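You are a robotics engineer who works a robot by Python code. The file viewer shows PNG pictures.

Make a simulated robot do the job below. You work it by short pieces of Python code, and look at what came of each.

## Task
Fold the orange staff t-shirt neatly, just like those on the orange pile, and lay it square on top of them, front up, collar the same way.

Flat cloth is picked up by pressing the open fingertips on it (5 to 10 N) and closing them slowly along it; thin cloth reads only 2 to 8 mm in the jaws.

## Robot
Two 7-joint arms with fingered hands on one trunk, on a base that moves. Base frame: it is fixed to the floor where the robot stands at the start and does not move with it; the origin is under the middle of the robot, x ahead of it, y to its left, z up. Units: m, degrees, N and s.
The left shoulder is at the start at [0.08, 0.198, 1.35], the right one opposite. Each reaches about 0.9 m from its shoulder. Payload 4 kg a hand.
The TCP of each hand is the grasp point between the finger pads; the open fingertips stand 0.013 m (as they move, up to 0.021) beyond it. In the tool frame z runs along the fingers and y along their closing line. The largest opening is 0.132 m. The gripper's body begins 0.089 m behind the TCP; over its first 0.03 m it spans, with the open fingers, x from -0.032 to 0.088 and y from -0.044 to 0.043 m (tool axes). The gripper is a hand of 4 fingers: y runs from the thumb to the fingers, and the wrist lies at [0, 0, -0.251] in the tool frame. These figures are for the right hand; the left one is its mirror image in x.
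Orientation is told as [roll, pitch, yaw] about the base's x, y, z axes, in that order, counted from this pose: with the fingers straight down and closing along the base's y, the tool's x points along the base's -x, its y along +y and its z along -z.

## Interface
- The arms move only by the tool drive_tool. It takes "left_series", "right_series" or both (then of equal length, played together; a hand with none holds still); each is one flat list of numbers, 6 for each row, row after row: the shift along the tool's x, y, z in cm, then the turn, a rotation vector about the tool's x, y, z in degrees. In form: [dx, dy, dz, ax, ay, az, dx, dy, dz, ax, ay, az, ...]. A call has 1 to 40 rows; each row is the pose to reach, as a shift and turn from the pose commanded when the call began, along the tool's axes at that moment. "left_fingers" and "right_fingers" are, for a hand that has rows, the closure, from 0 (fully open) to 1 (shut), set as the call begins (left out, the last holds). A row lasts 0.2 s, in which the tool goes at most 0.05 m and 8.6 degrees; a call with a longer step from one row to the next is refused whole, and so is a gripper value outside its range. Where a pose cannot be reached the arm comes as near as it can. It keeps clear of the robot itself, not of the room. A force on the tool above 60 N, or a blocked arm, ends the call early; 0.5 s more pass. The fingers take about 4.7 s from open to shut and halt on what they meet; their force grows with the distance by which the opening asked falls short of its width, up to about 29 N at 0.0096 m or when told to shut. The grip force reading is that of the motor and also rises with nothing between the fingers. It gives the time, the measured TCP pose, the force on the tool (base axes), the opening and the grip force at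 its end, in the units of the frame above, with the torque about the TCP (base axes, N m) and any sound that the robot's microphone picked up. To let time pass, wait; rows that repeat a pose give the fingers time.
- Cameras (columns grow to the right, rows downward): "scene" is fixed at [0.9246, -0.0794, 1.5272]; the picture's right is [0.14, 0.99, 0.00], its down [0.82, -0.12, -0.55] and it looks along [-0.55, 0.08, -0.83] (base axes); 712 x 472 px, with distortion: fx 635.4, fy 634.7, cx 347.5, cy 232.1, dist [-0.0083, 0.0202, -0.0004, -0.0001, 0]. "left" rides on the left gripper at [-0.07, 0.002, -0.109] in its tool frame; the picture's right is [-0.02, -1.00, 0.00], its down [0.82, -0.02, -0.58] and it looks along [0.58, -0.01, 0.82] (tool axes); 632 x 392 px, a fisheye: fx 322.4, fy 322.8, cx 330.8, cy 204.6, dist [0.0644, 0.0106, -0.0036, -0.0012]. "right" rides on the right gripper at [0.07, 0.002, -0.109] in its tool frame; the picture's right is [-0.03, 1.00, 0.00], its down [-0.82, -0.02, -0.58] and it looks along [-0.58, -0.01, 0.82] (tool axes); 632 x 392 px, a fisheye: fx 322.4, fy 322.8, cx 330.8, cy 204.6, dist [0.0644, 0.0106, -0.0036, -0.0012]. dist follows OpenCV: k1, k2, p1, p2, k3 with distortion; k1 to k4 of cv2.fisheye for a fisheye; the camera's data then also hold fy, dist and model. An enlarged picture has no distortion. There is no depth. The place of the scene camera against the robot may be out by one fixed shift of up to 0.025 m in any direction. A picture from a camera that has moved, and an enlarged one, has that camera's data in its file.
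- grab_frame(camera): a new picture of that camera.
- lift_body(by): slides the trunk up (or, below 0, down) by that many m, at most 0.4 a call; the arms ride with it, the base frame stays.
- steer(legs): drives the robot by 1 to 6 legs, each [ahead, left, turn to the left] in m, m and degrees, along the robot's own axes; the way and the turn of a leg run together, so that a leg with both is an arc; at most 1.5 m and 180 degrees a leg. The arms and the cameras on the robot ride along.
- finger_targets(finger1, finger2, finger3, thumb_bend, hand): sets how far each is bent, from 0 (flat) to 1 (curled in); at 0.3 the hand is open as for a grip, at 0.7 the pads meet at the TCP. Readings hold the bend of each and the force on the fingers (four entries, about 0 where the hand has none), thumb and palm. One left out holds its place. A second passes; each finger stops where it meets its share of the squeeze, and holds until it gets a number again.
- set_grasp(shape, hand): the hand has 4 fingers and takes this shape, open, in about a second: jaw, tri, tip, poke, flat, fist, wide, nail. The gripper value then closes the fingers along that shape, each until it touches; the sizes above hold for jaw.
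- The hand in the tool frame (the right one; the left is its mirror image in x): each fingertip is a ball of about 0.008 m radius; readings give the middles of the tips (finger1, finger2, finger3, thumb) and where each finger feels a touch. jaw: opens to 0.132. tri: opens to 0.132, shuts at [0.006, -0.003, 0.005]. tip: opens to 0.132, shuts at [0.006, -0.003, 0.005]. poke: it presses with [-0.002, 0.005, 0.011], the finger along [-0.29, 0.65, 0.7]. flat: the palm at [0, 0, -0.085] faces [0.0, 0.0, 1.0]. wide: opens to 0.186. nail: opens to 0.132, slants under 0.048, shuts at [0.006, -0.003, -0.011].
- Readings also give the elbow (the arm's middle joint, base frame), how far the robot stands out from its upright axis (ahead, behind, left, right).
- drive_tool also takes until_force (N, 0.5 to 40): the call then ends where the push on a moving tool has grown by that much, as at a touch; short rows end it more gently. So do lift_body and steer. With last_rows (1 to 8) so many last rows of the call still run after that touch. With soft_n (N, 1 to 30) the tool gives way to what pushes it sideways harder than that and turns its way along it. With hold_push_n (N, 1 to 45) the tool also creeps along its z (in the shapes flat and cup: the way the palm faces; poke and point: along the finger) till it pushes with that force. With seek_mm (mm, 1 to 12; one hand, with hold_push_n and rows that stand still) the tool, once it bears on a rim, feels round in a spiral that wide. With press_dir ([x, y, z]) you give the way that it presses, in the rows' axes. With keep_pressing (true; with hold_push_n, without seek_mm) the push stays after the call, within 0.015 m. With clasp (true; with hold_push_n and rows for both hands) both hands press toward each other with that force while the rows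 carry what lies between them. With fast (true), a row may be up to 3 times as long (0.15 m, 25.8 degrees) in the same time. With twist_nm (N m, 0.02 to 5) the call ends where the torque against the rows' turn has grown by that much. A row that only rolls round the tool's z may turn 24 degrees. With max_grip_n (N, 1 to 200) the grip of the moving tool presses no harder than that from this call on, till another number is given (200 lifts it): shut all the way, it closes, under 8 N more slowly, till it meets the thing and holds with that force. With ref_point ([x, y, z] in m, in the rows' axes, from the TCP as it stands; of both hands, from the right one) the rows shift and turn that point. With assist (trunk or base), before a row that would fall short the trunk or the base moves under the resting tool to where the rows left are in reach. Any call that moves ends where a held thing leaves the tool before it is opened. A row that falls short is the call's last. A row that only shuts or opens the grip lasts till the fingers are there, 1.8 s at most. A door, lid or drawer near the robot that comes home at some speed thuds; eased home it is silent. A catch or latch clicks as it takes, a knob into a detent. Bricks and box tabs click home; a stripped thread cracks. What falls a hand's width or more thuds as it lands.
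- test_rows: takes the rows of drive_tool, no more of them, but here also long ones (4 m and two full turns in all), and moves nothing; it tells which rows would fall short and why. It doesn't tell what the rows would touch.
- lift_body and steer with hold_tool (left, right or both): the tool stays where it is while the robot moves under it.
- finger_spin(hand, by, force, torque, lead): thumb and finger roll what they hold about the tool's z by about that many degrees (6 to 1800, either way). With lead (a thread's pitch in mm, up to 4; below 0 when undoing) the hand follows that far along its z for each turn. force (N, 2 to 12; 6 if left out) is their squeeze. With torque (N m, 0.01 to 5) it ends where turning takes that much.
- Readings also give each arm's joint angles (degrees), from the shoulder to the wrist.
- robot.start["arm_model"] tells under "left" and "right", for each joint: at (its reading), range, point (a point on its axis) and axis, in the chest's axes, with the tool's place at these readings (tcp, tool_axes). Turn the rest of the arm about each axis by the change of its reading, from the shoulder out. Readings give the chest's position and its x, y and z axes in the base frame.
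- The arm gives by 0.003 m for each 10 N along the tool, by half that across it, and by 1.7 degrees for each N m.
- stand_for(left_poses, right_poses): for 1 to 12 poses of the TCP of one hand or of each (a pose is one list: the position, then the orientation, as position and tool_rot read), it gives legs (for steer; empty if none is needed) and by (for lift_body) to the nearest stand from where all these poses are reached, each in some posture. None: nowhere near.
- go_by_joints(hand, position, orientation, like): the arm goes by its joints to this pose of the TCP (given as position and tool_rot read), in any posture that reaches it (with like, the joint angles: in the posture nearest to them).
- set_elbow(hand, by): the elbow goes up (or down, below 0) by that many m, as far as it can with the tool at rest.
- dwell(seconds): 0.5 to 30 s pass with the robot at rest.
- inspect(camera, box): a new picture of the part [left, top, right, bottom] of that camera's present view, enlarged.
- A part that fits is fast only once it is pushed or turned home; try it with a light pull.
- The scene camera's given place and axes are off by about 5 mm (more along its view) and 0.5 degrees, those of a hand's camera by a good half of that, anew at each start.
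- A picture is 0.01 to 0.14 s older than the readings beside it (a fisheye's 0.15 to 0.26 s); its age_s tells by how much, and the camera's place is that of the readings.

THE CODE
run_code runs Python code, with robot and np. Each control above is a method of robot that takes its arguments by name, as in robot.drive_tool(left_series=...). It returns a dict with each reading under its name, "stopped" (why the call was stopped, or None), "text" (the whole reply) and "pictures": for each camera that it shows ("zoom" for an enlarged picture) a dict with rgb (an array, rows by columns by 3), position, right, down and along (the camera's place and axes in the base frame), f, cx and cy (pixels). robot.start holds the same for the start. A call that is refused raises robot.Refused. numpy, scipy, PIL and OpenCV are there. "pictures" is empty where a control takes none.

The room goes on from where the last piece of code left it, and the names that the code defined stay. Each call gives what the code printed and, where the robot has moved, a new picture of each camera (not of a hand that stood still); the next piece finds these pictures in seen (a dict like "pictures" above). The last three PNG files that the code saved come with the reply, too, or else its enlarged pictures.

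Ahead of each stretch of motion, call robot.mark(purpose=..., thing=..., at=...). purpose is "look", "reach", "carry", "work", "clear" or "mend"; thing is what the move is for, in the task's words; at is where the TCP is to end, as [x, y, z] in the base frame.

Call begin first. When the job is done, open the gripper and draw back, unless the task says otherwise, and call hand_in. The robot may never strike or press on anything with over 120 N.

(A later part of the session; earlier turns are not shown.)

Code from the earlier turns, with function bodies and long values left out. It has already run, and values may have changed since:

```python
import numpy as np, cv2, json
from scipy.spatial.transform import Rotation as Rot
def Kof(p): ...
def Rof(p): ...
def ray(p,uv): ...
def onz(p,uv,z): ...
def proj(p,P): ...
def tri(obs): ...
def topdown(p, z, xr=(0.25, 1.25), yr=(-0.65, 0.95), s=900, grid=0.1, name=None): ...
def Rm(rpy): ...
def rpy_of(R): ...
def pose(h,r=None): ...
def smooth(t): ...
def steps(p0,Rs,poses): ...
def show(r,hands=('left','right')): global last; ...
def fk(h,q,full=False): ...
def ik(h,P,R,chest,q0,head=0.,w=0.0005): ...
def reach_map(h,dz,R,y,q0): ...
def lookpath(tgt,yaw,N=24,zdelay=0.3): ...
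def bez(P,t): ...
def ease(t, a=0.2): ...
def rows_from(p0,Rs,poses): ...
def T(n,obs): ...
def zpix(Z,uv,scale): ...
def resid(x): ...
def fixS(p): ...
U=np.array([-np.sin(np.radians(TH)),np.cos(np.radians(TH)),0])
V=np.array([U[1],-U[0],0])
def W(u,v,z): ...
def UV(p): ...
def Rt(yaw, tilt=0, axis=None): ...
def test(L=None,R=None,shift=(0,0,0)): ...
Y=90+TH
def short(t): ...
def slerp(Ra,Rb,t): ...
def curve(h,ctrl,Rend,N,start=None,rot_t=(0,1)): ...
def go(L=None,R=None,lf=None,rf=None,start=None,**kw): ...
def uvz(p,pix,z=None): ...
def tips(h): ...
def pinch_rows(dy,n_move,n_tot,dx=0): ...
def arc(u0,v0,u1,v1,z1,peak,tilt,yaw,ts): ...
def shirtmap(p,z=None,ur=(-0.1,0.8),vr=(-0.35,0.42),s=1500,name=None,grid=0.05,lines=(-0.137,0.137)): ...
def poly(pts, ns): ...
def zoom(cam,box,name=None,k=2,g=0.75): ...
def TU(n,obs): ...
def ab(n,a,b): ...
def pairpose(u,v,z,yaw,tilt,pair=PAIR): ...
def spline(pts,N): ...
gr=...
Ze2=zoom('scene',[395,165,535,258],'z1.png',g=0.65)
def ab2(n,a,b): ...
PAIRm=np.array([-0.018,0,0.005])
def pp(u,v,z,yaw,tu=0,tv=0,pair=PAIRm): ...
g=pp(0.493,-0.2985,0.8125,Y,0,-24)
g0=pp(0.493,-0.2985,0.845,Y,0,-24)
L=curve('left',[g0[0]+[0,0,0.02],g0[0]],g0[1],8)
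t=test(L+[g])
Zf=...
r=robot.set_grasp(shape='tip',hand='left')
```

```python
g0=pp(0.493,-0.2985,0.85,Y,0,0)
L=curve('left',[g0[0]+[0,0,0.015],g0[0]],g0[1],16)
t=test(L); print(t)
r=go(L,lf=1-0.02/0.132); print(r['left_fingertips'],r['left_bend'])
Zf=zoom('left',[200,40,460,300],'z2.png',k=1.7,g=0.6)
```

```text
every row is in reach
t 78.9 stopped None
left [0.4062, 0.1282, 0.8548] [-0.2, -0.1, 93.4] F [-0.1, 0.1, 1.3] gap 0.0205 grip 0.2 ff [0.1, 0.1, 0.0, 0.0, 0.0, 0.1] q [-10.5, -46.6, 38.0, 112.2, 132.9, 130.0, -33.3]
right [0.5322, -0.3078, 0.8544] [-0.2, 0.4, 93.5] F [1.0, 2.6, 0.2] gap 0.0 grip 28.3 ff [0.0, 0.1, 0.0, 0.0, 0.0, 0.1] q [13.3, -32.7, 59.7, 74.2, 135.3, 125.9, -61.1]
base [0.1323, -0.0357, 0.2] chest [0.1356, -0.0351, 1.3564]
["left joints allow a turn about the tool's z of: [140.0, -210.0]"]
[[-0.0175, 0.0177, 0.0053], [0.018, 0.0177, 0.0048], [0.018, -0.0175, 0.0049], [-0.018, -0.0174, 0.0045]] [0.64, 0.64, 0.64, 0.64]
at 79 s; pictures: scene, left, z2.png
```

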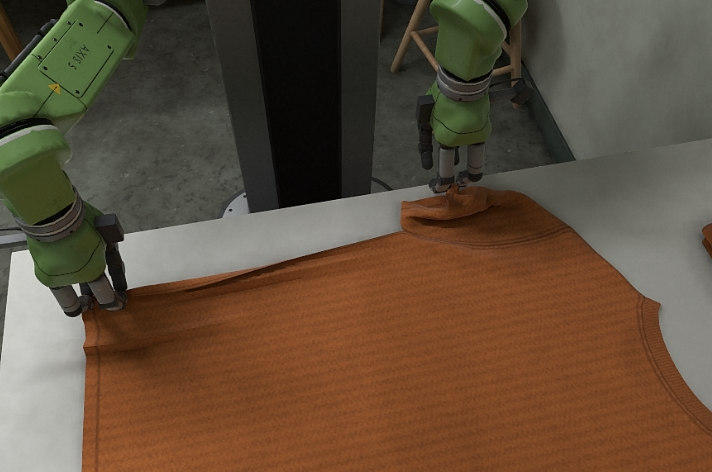

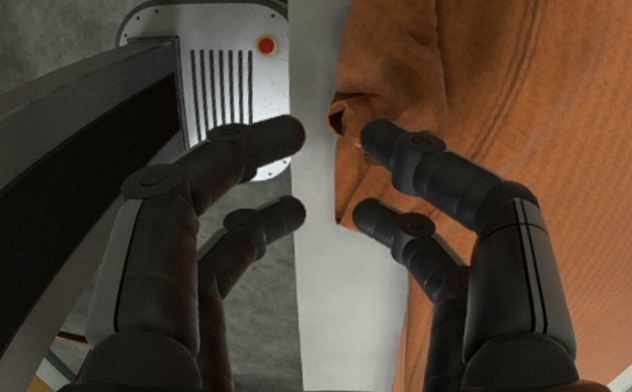

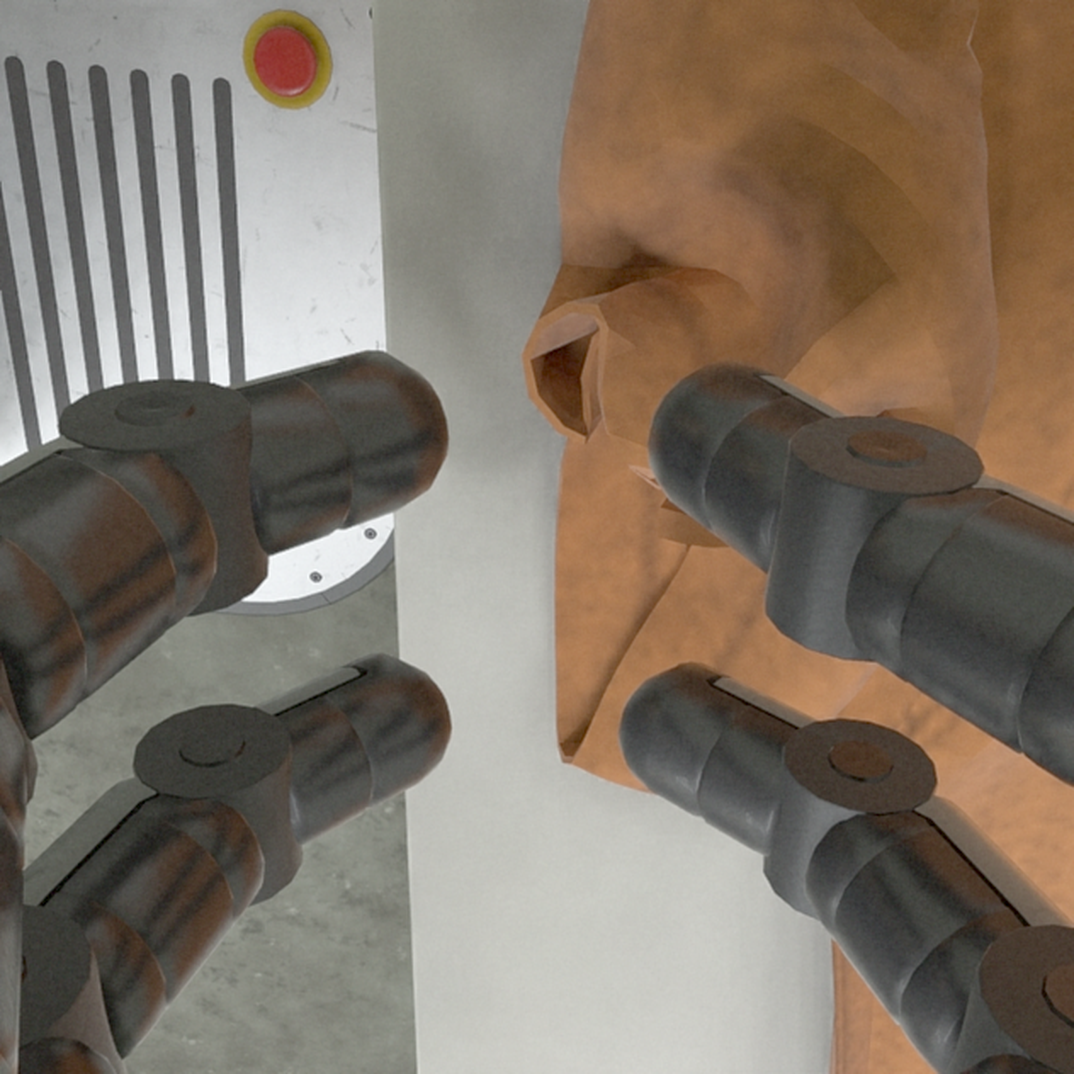

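```python
for tv in (-12,-9,-6,0):
    g=pp(0.493,-0.2985,0.8112,Y,0,tv)
    L=curve('left',[g[0]],g[1],4)
    t=test(L); print(tv,short(t))
    if 'every' in t: break
r=go(L); gl=g
r=robot.finger_targets(finger1=0.8,thumb_bend=0.8,hand='left'); show(r); print(r['left_fingertips'],r['left_bend'])
Zf=zoom('left',[220,40,440,260],'z2.png',k=1.7,g=0.6)
```

```text
-12 OK
t 80.2 stopped None
left [0.4065, 0.1294, 0.8205] [-0.1, 12.3, 93.2] F [0.0, 0.0, 3.0] gap 0.0205 grip 0.2 ff [0.0, 0.0, 0.0, 0.0, 0.0, 0.0] q [6.1, -44.1, 31.5, 109.7, 151.3, 120.4, -42.6]
right [0.5322, -0.3078, 0.8544] [-0.2, 0.4, 93.5] F [1.0, 2.6, 0.1] gap 0.0 grip 28.2 ff [0.0, 0.0, 0.0, 0.0, 0.1, 0.0] q [13.3, -32.7, 59.7, 74.2, 135.3, 125.9, -61.1]
base [0.1323, -0.0357, 0.2] chest [0.1356, -0.0352, 1.3564]
["left joints allow a turn about the tool's z of: [130.0, -210.0]"]
t 81.1 stopped None
left [0.4068, 0.1292, 0.8203] [-0.1, 12.3, 93.2] F [-0.7, 0.5, 1.1] gap 0.0003 grip 0.1 ff [0.0, 0.0, 0.0, 0.0, 0.0, 0.0] q [6.0, -44.0, 31.5, 109.6, 151.3, 120.5, -42.5]
right [0.5321, -0.3078, 0.8544] [-0.2, 0.4, 93.5] F [0.9, 2.5, 0.2] gap 0.0 grip 28.9 ff [0.0, 0.1, 0.0, 0.0, 0.0, 0.0] q [13.3, -32.7, 59.7, 74.2, 135.3, 125.9, -61.1]
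base [0.1323, -0.0357, 0.2] chest [0.1356, -0.0351, 1.3564]
[[-0.0173, 0.0112, 0.003], [0.018, 0.0177, 0.0048], [0.018, -0.0175, 0.0049], [-0.0174, -0.0049, 0.0014]] [0.69, 0.64, 0.64, 0.7]
at 81 s; pictures: scene, left, z2.png
```

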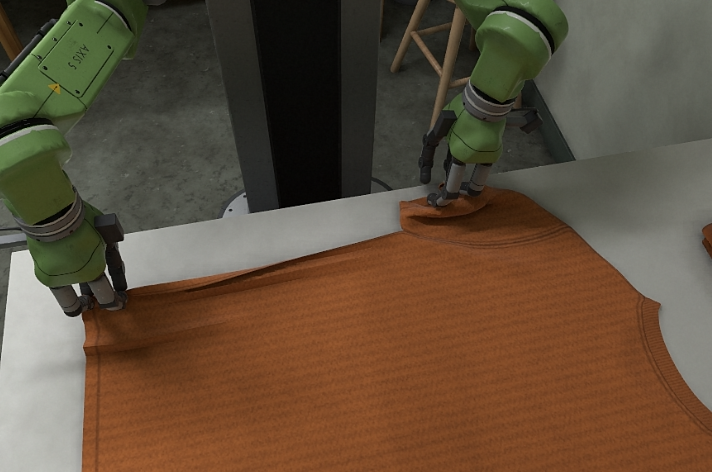

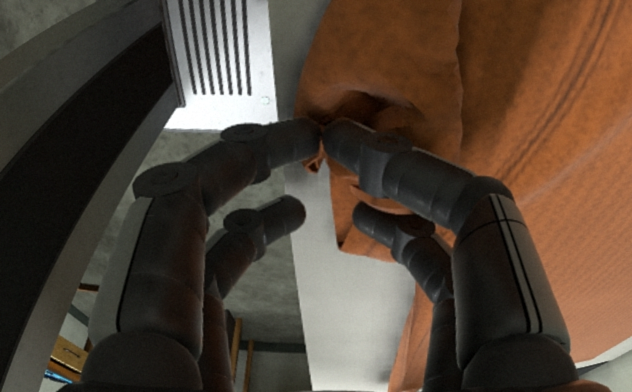

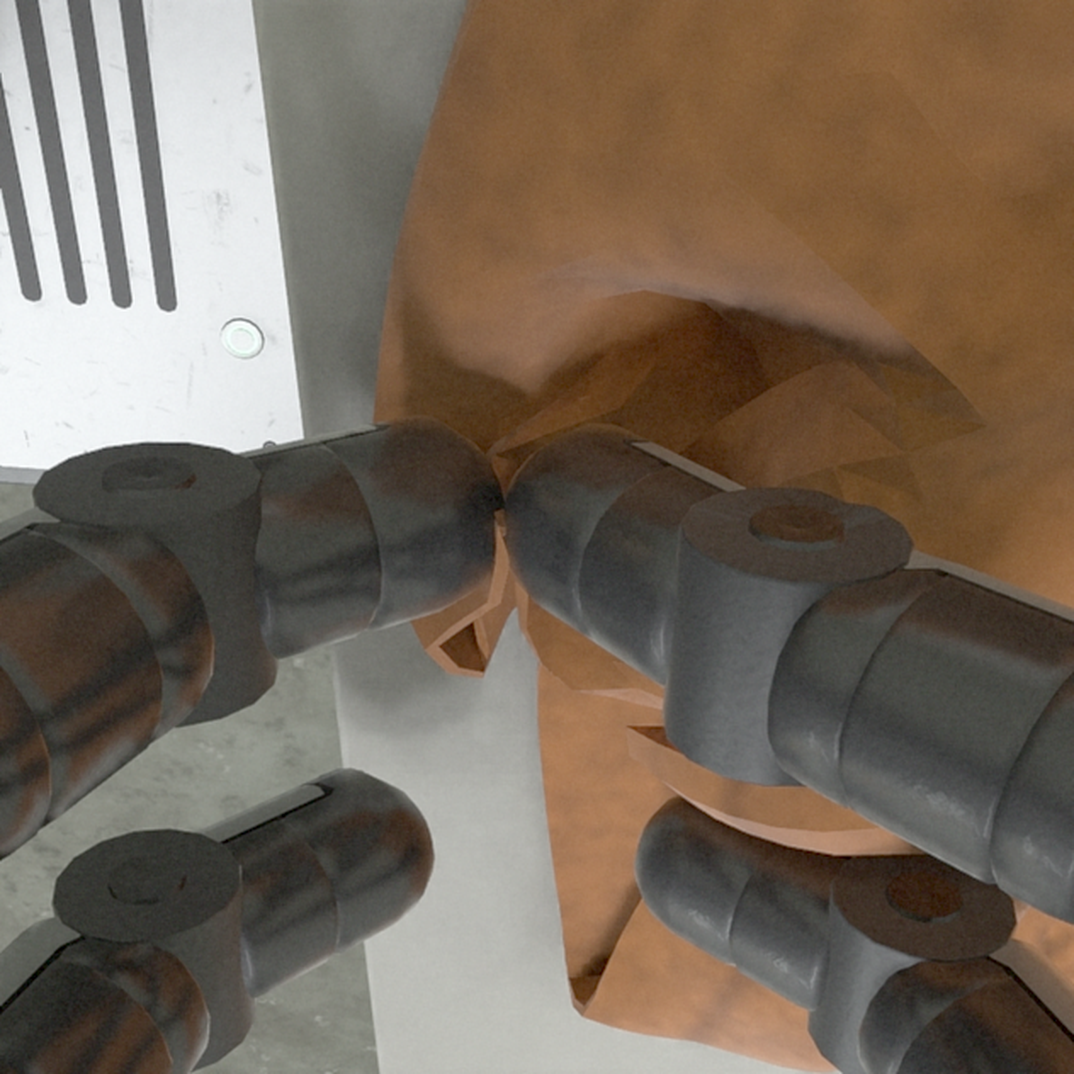

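```python
L=[pp(0.493+0.02*t,-0.2985+0.004*t,0.8112+0.065*t,Y,0,-12*(1-t)) for t in [ease((i+1)/6,0.2) for i in range(6)]]
print(test(L))
r=go(L,start={'left':gl}); gl=L[-1]; print(r['left_fingertips'])
Ze=zoom('scene',[370,120,620,286],'z1.png'); Zf=zoom('left',[220,40,440,260],'z2.png',k=1.7,g=0.6)
```

```text
every row is in reach
t 82.7 stopped None
left [0.409, 0.1479, 0.8816] [0.0, 0.2, 93.3] F [0.6, -0.2, 0.4] gap 0.0003 grip 0.0 ff [0.0, 0.0, 0.1, 0.1, 0.0, 0.0] q [-4.3, -49.3, 43.8, 112.9, 128.5, 136.8, -44.1]
right [0.5321, -0.3078, 0.8544] [-0.2, 0.4, 93.5] F [0.9, 2.5, 0.3] gap 0.0 grip 28.7 ff [0.1, 0.0, 0.1, 0.1, 0.0, 0.0] q [13.3, -32.7, 59.7, 74.2, 135.3, 125.9, -61.1]
base [0.1323, -0.0357, 0.2] chest [0.1355, -0.0351, 1.3564]
["left joints allow a turn about the tool's z of: [130.0, -230.0]"]
[[-0.0177, 0.0122, 0.0034], [0.018, 0.0177, 0.0048], [0.018, -0.0175, 0.0049], [-0.0179, -0.0028, 0.002]]
at 83 s; pictures: scene, left, z1.png, z2.png
```

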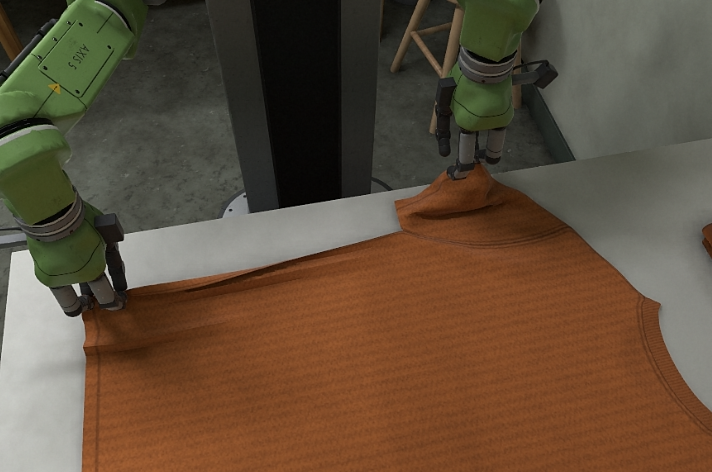

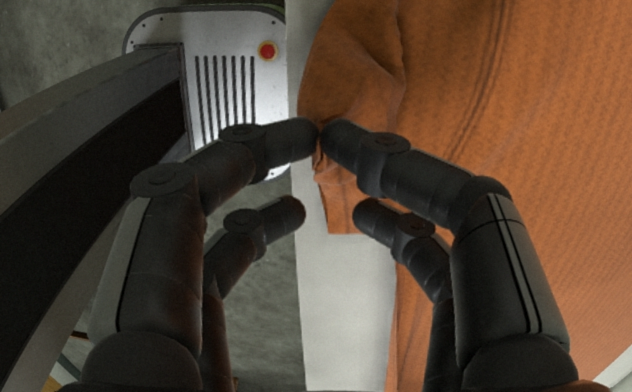

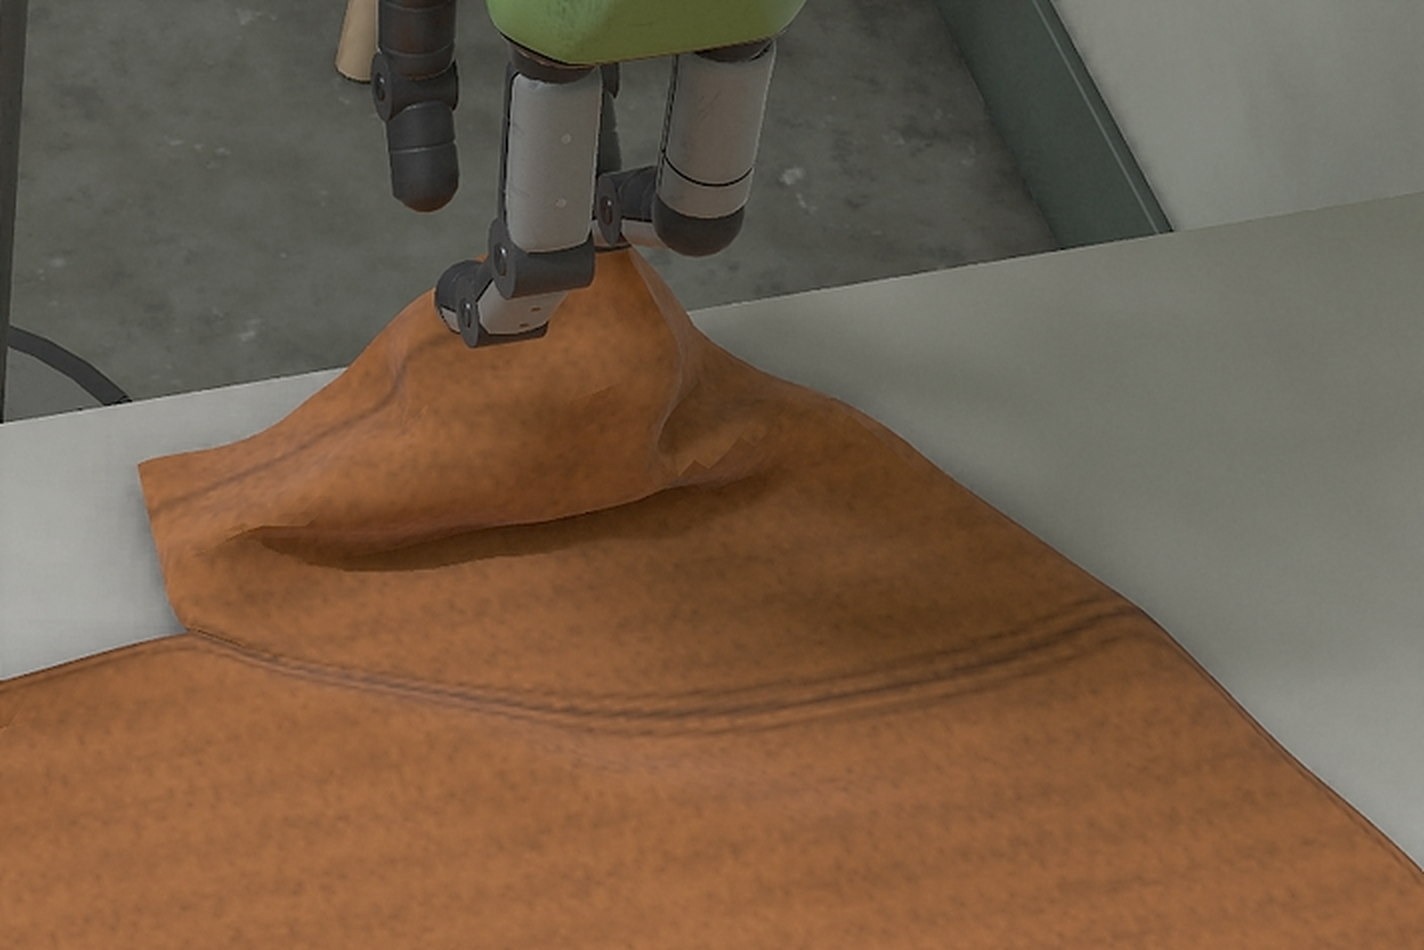

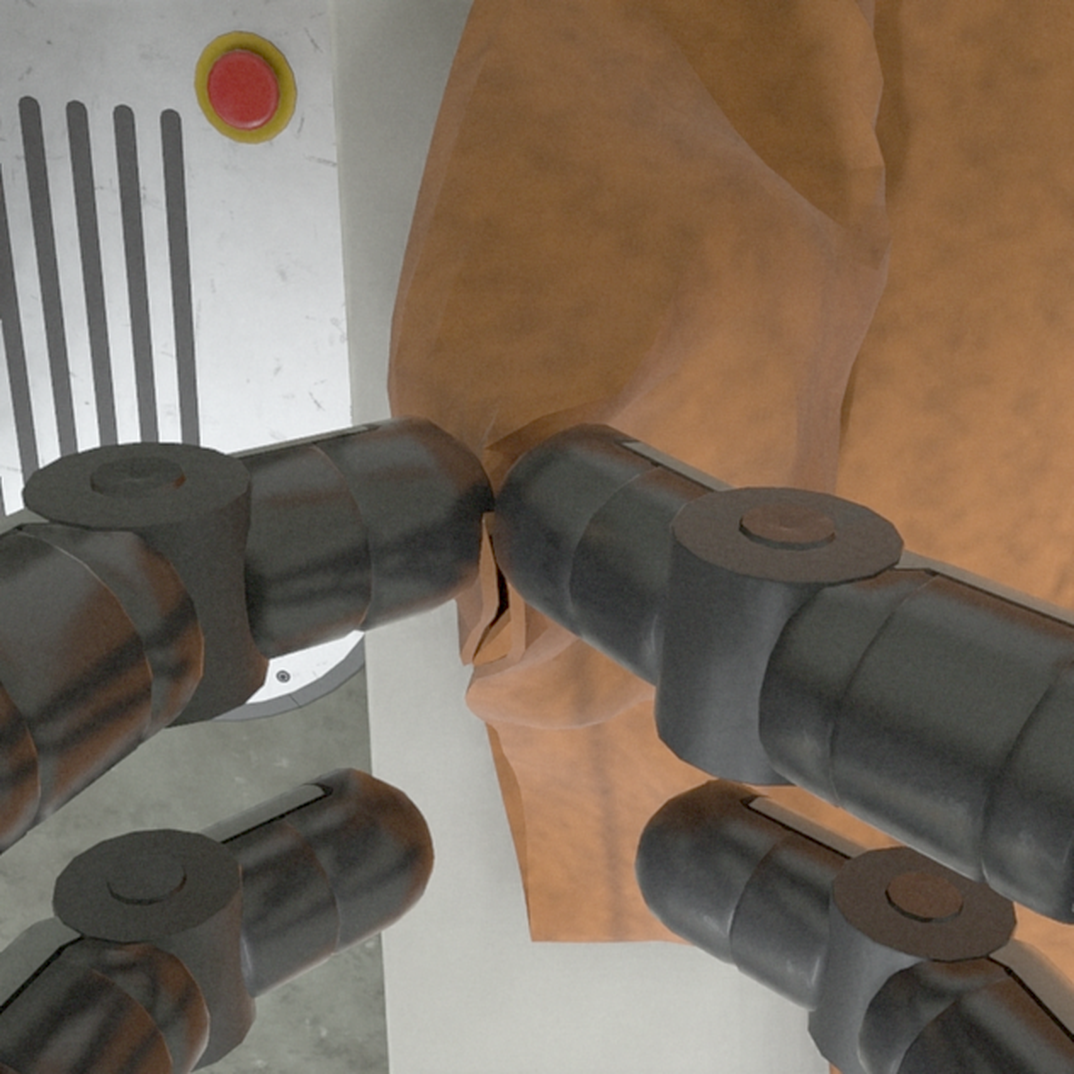

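```python
N=24
L=[pp(a[0],a[1],a[2],Y,a[3],0) for a in spline([(0.513,-0.2945,0.8762,0),(0.522,-0.222,0.975,-8),(0.525,-0.128,1.022,-10),(0.524,-0.015,0.955,-3),(0.523,0.074,0.832,2)],N)]
R=[(W(a[0],a[1],a[2]),Rt(Y,a[3])) for a in spline([(0.032,-0.20,0.855,0),(0.032,-0.172,0.885,2),(0.032,-0.135,0.903,8),(0.033,-0.092,0.875,15),(0.034,-0.060,0.826,18)],N)]
t=test(L,R); print(t, steps(*gl,L))
if 'every' in t:
    robot.mark(purpose='work',thing='near flap of the orange t-shirt',at=L[-1][0].round(3).tolist())
    r=go(L,R,start={'left':gl,'right':gr}); gl=L[-1]; gr=R[-1]
    sc=fixS(robot.grab_frame(camera='scene')['pictures']['scene'])
    shirtmap(sc,vr=(-0.25,0.12),name='t1.png')
```

```text
every row is in reach (np.float64(0.029014544891000305), np.float64(1.6091303071545824))
t 88.7 stopped None
left [0.7771, 0.1791, 0.8368] [1.9, 0.2, 93.2] F [-0.2, 0.3, 0.7] gap 0.0003 grip 0.1 ff [0.0, 0.1, 0.0, 0.0, 0.1, 0.1] q [1.7, 41.6, 12.8, 28.6, 148.6, 102.0, -30.3]
right [0.6719, -0.2973, 0.8252] [17.6, 0.4, 93.5] F [1.0, 1.2, -0.2] gap 0.0 grip 29.2 ff [0.0, 0.0, 0.1, 0.0, 0.0, 0.0] q [6.4, 27.0, 27.0, 29.4, 132.8, 125.0, -53.8]
base [0.1323, -0.0357, 0.2] chest [0.1393, -0.0352, 1.3575]
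["left joints allow a turn about the tool's z of: [140.0, -200.0]", "right joints allow a turn about the tool's z of: [230.0, -120.0]"]
at 89 s; pictures: scene, right, left, t1.png
```

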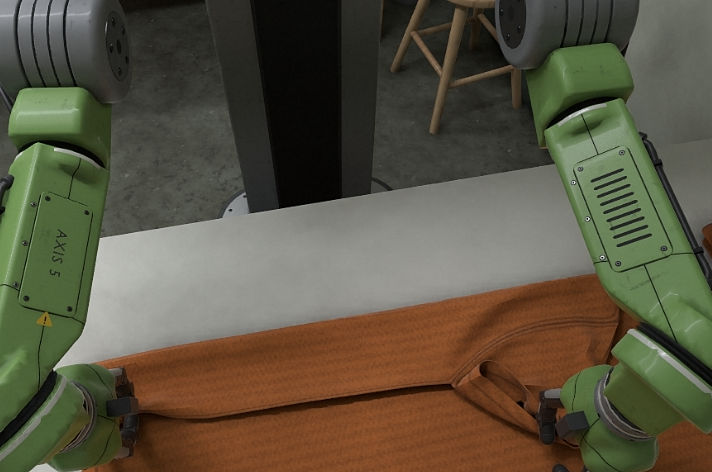

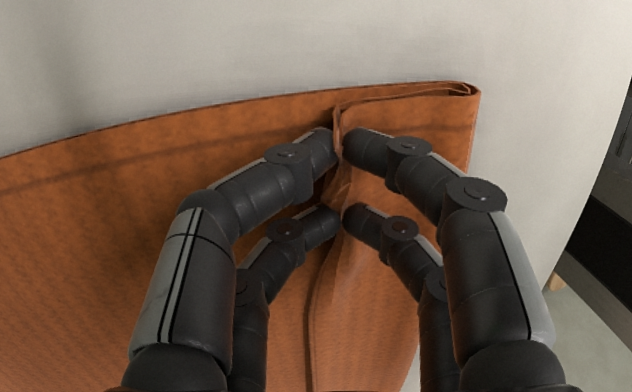

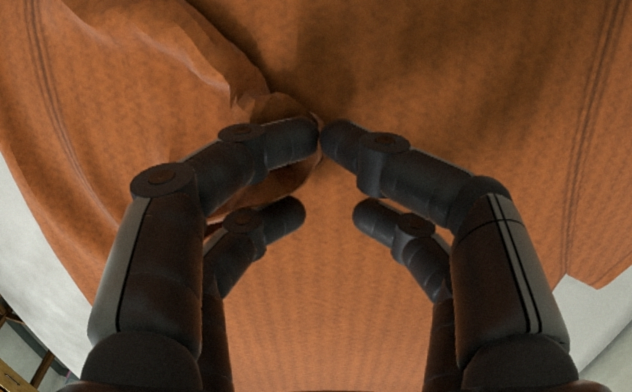

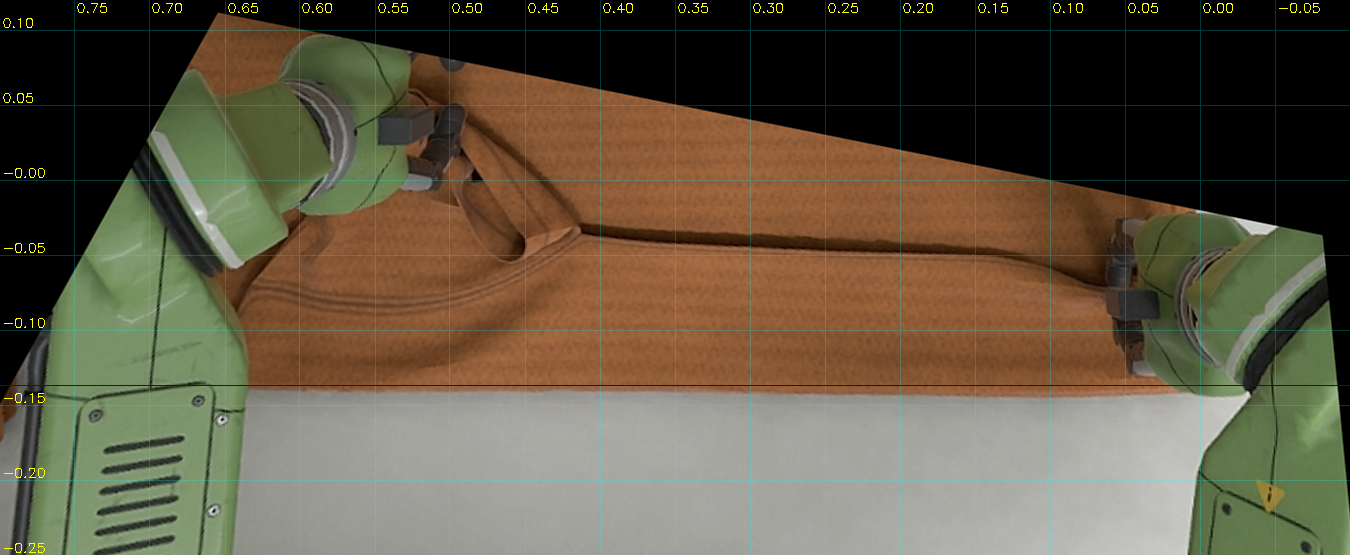

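```python
Ze=zoom('scene',[430,320,610,440],'z1.png'); Zf=zoom('left',[150,20,400,270],'z2.png',k=1.7,g=0.6)
```

```text
at 89 s; pictures: z1.png, z2.png
```

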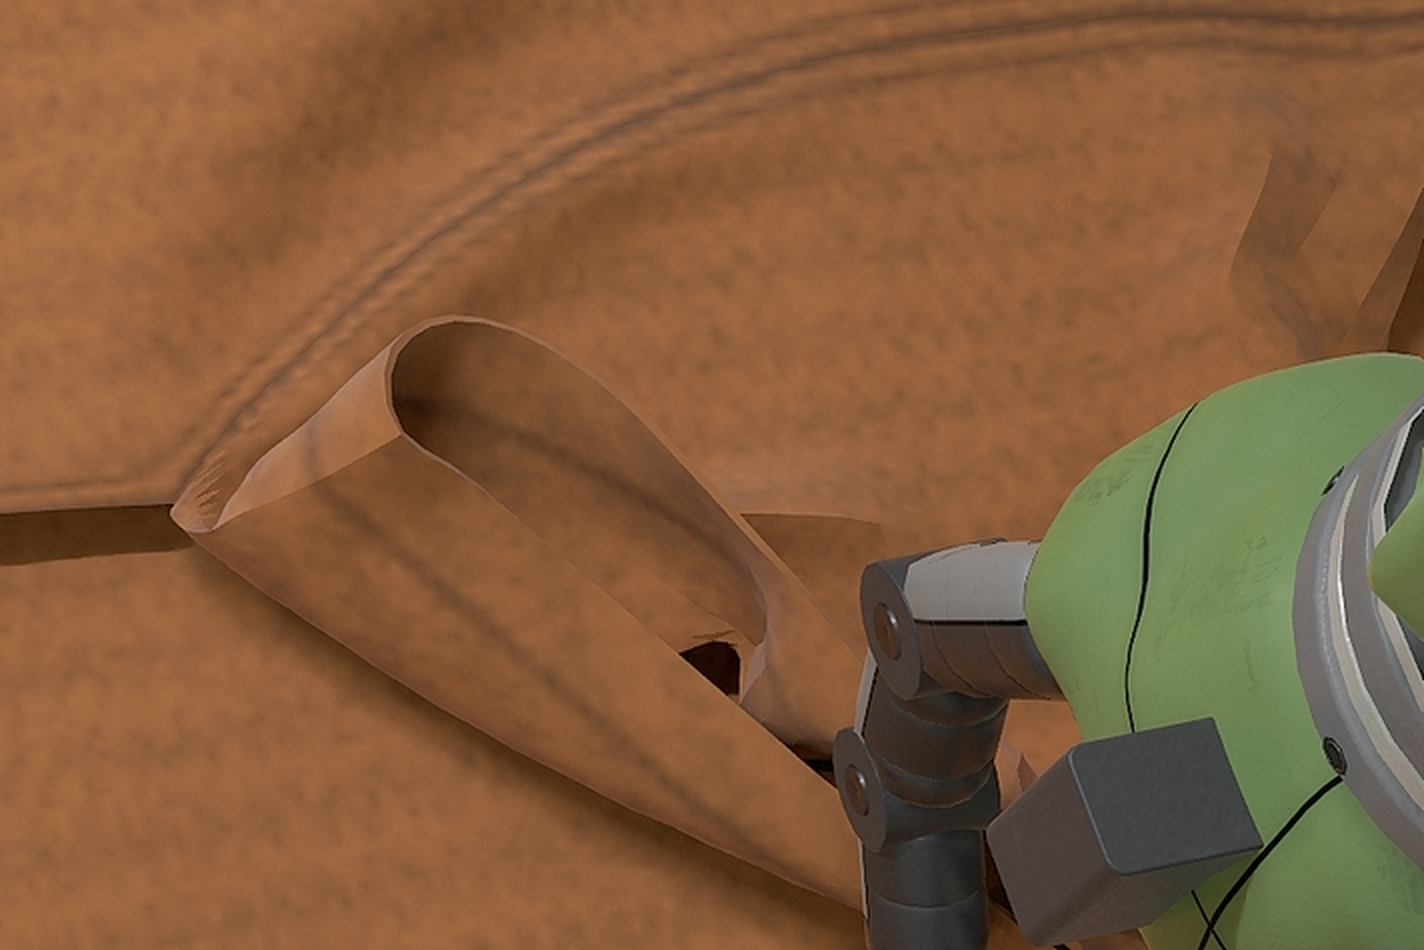

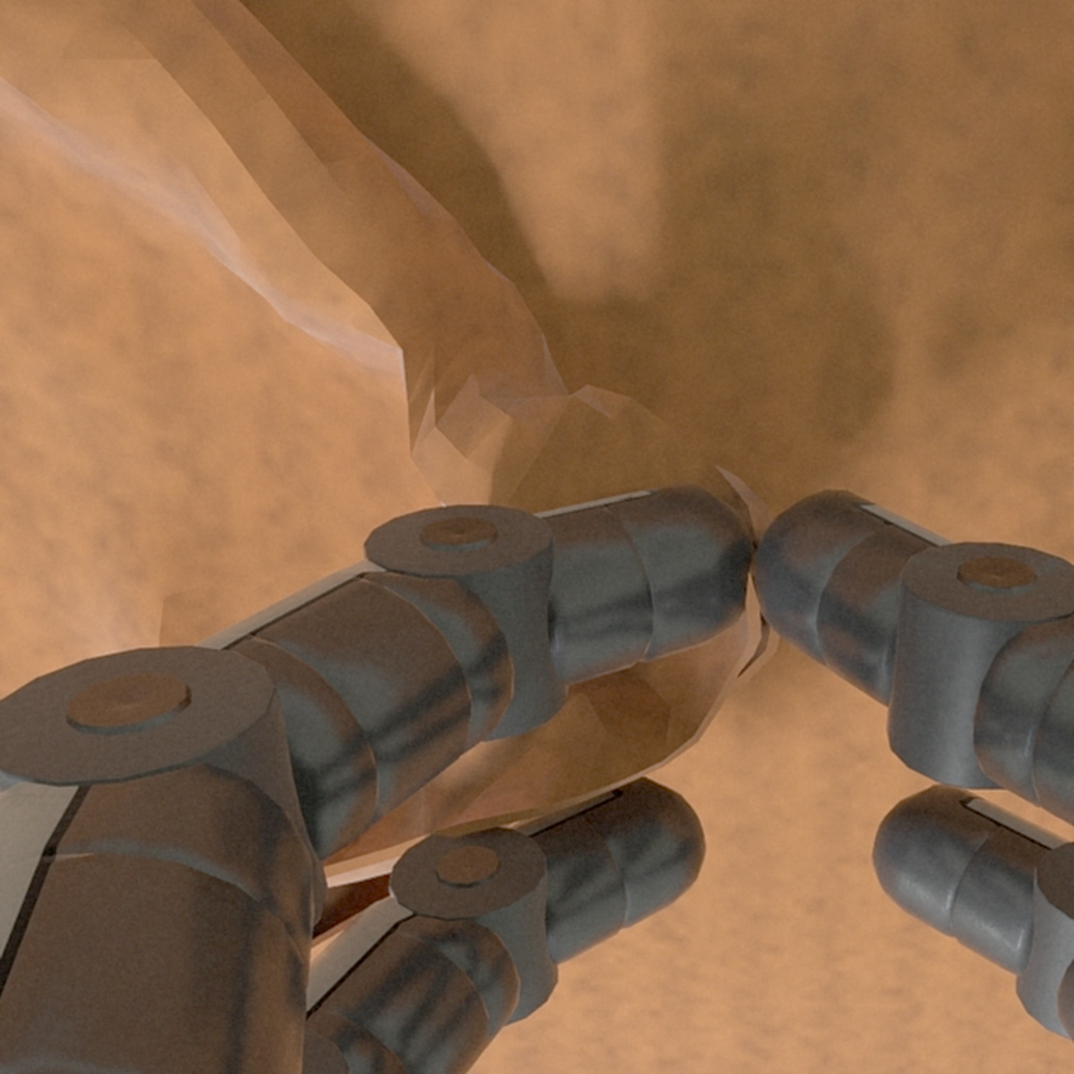

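```python
L=poly([gl,pp(0.523,0.076,0.822,Y,0,0),pp(0.523,0.092,0.818,Y,-4,0),pp(0.523,0.108,0.822,Y,-8,0),pp(0.53,0.10,0.91,Y,-14,0)],[2,4,2,4])
R=poly([gr,gr,(W(0.034,-0.045,0.8235),Rt(Y,10)),(W(0.034,-0.015,0.823),Rt(Y,3)),(W(0.036,-0.01,0.90),Rt(Y,0))],[2,4,2,4])
t=test(L,R); print(t)
if 'every' in t:
    robot.mark(purpose='clear',thing='near flap of the orange t-shirt',at=L[-1][0].round(3).tolist())
    r=go(L,R,lf=1-0.022/0.132,rf=1-0.030/0.132,start={'left':gl,'right':gr})
    sc=fixS(robot.grab_frame(camera='scene')['pictures']['scene'])
    shirtmap(sc,vr=(-0.25,0.12),name='t1.png')
    pl_=robot.grab_frame(camera='left')['pictures']['left']; shirtmap(pl_,vr=(-0.2,0.45),name='t2.png')
    p,Rs=pose('left')
    for px in [(158,180),(122,190),(92,330),(238,132)]:
        d=Rs.T@ray(pl_,px)[0]; o=Rs.T@(pl_['position']-p); xx=-0.028 if px in((158,180),(238,132)) else -0.02
        print(px,np.round(o+d*(xx-o[0])/d[0],4))
    print([l for l in r['text'].split('\n') if 'stands' in l])
```

```text
every row is in reach
t 91.9 stopped None
left [0.8007, 0.1882, 0.915] [-13.7, 0.4, 93.2] F [0.1, 0.8, 1.7] gap 0.0216 grip 0.2 ff [0.0, 0.1, 0.1, 0.1, 0.0, 0.1] q [2.5, 22.3, 29.6, 51.1, 145.6, 108.3, -34.1]
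right [0.7213, -0.2923, 0.8998] [-0.1, 0.2, 93.5] F [2.4, 1.8, -0.3] gap 0.0312 grip 0.0 ff [0.0, 0.1, 0.0, 0.1, 0.0, 0.1] q [6.8, 14.3, 40.3, 47.0, 135.1, 126.4, -55.0]
base [0.1323, -0.0357, 0.2] chest [0.1389, -0.035, 1.3575]
["left joints allow a turn about the tool's z of: [140.0, -200.0]", "right joints allow a turn about the tool's z of: [230.0, -120.0]"]
(158, 180) [-0.028   0.0483 -0.0384]
(122, 190) [-0.02    0.0675 -0.0314]
(92, 330) [-0.02    0.0476 -0.0809]
(238, 132) [-0.028   0.0332 -0.0062]
['stands out: [0.72, 0.28, 0.32, 0.35]']
at 92 s; pictures: scene, right, left, t1.png, t2.png
```

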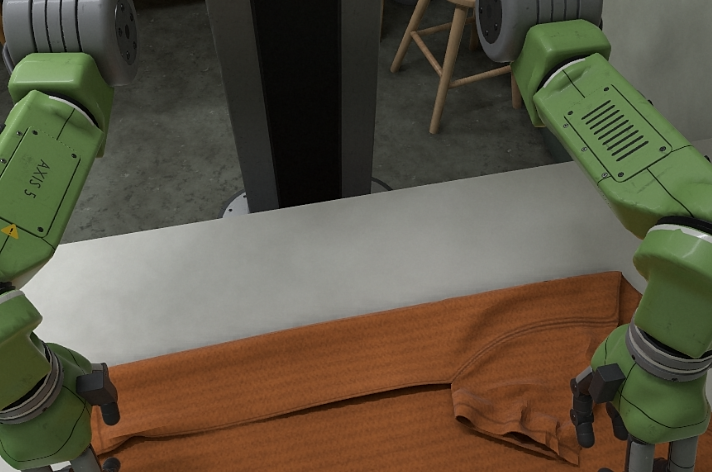

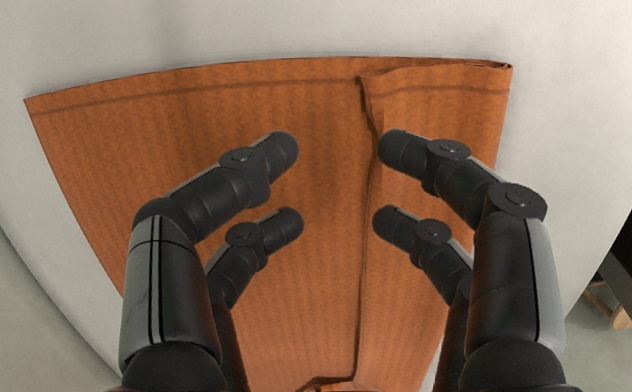

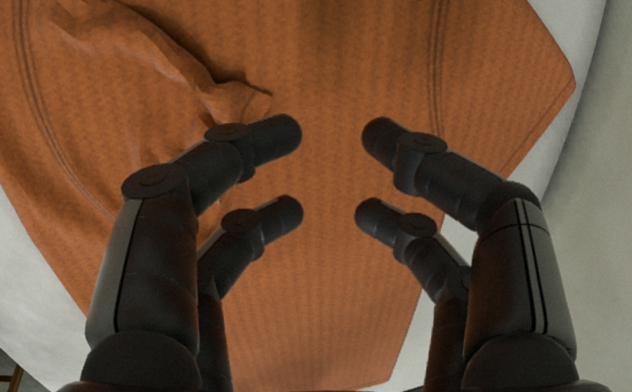

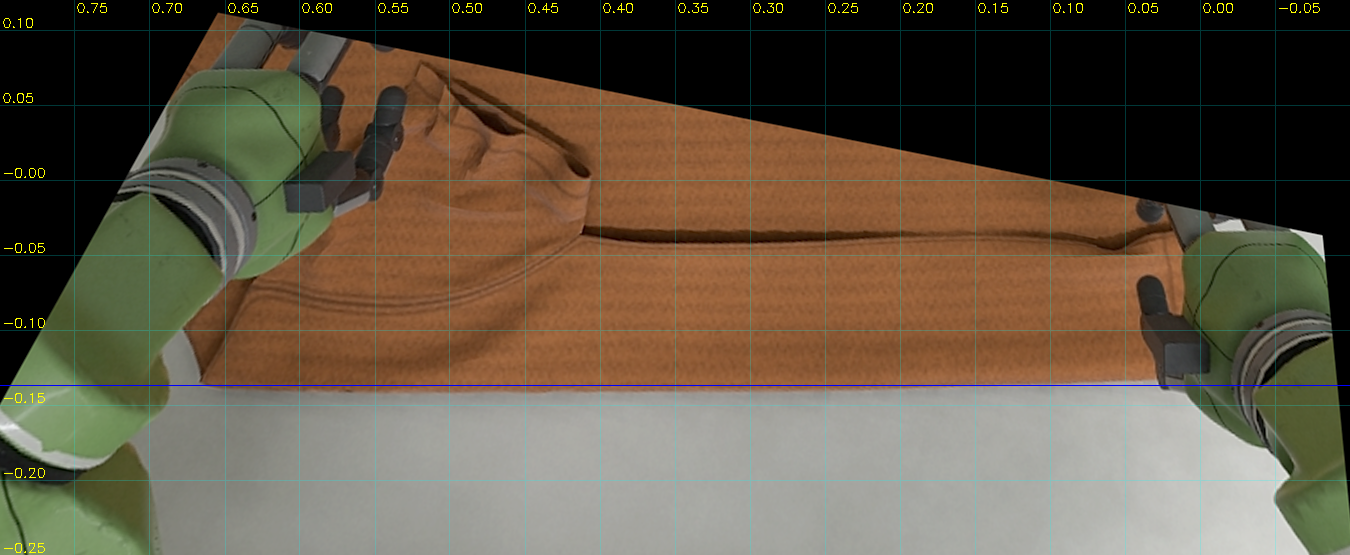

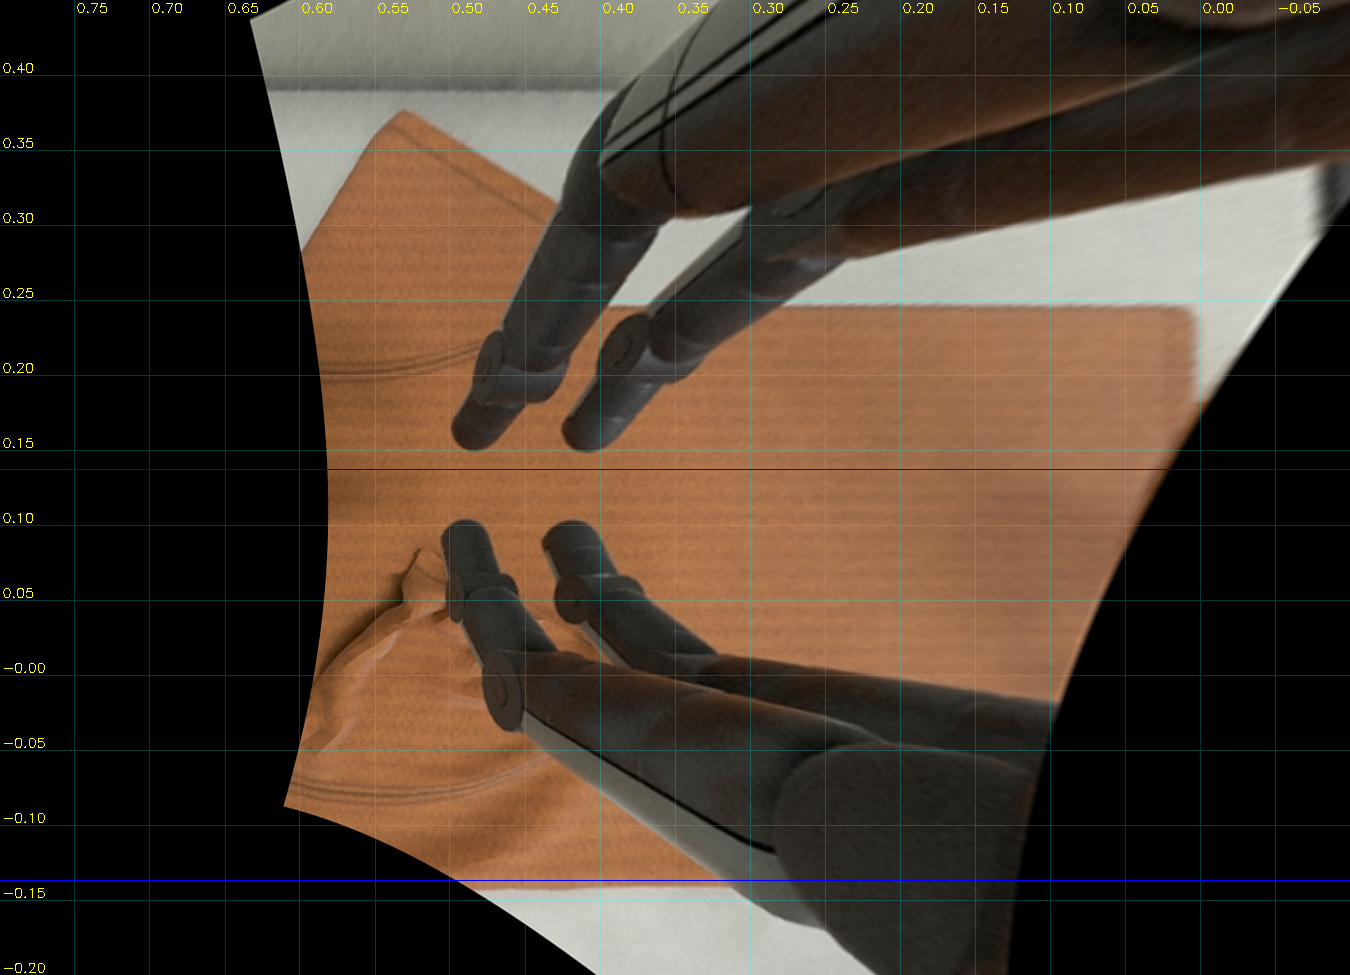

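```python
def tp(u,v,z,yaw=Y,tu=0,tv=0): return pp(u,v,z,yaw,tu,tv,pair=np.zeros(3))
for dz in (-0.05,-0.08):
  for bx,by in ((0.21,0.02),(0.23,0.02),(0.22,0.035)):
    sh=np.array([bx,by,dz])
    L=[tp(0.525,0.315,0.85,Y,-12),tp(0.525,0.315,0.817,Y,-12),tp(0.525,0.30,0.815),tp(0.525,0.24,0.93,Y,-8),tp(0.525,0.137,1.01,Y,-15),tp(0.525,0.03,0.94,Y,-15),tp(0.525,-0.07,0.83,Y,-12),tp(0.525,-0.11,0.825,Y,0),tp(0.525,-0.11,0.89,Y,0)]
    R=[tp(0.037,0.215,0.85),tp(0.037,0.215,0.83),tp(0.037,0.215,0.815),tp(0.037,0.17,0.86,Y,-5),tp(0.037,0.137,0.875,Y,-12),tp(0.037,0.1,0.86,Y,-20),tp(0.037,0.07,0.826,Y,-25),tp(0.037,0.0,0.823,Y,-5),tp(0.037,0.0,0.89,Y,-5)]
    print(sh,short(test(L,R,sh)))
```

```text
[ 0.21  0.02 -0.05] OK
[ 0.23  0.02 -0.05] OK
[ 0.22   0.035 -0.05 ] OK
[ 0.21  0.02 -0.08] OK
[ 0.23  0.02 -0.08] OK
[ 0.22   0.035 -0.08 ] OK
at 92 s; pictures: scene
```

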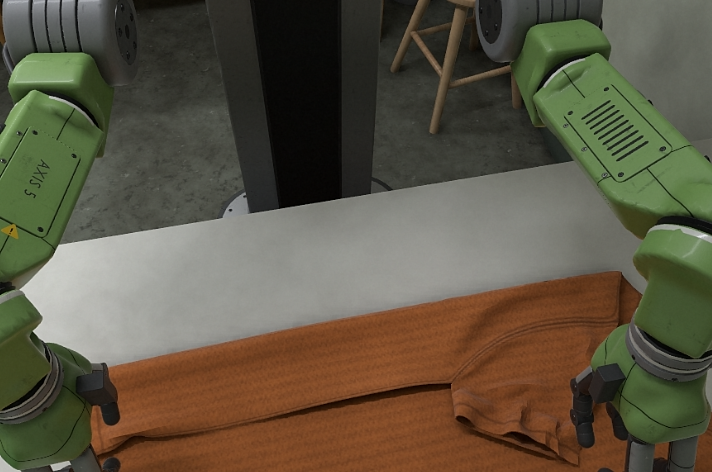

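```python
robot.mark(purpose='reach',thing='far sleeve and far hem corner of the orange t-shirt',at=W(0.525,0.315,0.865).round(3).tolist())
r=robot.steer(legs=[[0.215,0.022,0]]); show(r)
r=robot.lift_body(by=-0.05); show(r)
print(np.round(UV(pose('left')[0]),4),np.round(UV(pose('right')[0]),4), r['stands out'])
pl_=robot.grab_frame(camera='left')['pictures']['left']; shirtmap(pl_,ur=(0.35,0.68),vr=(0.18,0.44),s=3000,grid=0.02,name='t1.png')
pr_=robot.grab_frame(camera='right')['pictures']['right']; shirtmap(pr_,ur=(-0.06,0.27),vr=(0.06,0.32),s=3000,grid=0.02,name='t2.png');
```

```text
t 94.4 stopped None
left [1.0171, 0.2135, 0.9137] [-13.6, 0.4, 93.4] F [-0.6, 0.4, 0.9] gap 0.0216 grip 0.0 ff [0.1, 0.0, 0.0, 0.0, 0.0, 0.1] q [2.5, 22.4, 29.5, 51.0, 145.6, 108.3, -34.1]
right [0.9393, -0.2672, 0.8988] [0.0, 0.2, 93.7] F [-0.1, 0.9, -0.3] gap 0.0312 grip 0.1 ff [0.1, 0.0, 0.1, 0.0, 0.1, 0.0] q [6.8, 14.4, 40.3, 46.9, 135.1, 126.4, -55.0]
base [0.353, -0.0067, 0.4] chest [0.3565, -0.0118, 1.3575]
t 95.6 stopped None
left [1.0157, 0.2136, 0.8649] [-13.7, 0.4, 93.4] F [-0.8, 0.5, 1.2] gap 0.0216 grip 0.0 ff [0.0, 0.0, 0.0, 0.0, 0.1, 0.0] q [2.6, 22.5, 29.4, 51.2, 145.6, 108.3, -34.1]
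right [0.938, -0.2672, 0.8506] [-0.1, 0.2, 93.7] F [1.0, 1.4, 0.4] gap 0.0312 grip 0.0 ff [0.0, 0.1, 0.1, 0.0, 0.0, 0.1] q [6.8, 14.6, 40.0, 47.2, 134.9, 126.7, -55.1]
base [0.3531, -0.0068, 0.4] chest [0.3542, -0.0121, 1.3074]
[0.5236 0.3148 0.8649] [0.0484 0.2083 0.8506] [0.72, 0.28, 0.32, 0.35]
at 96 s; pictures: scene, right, left, t1.png, t2.png
```

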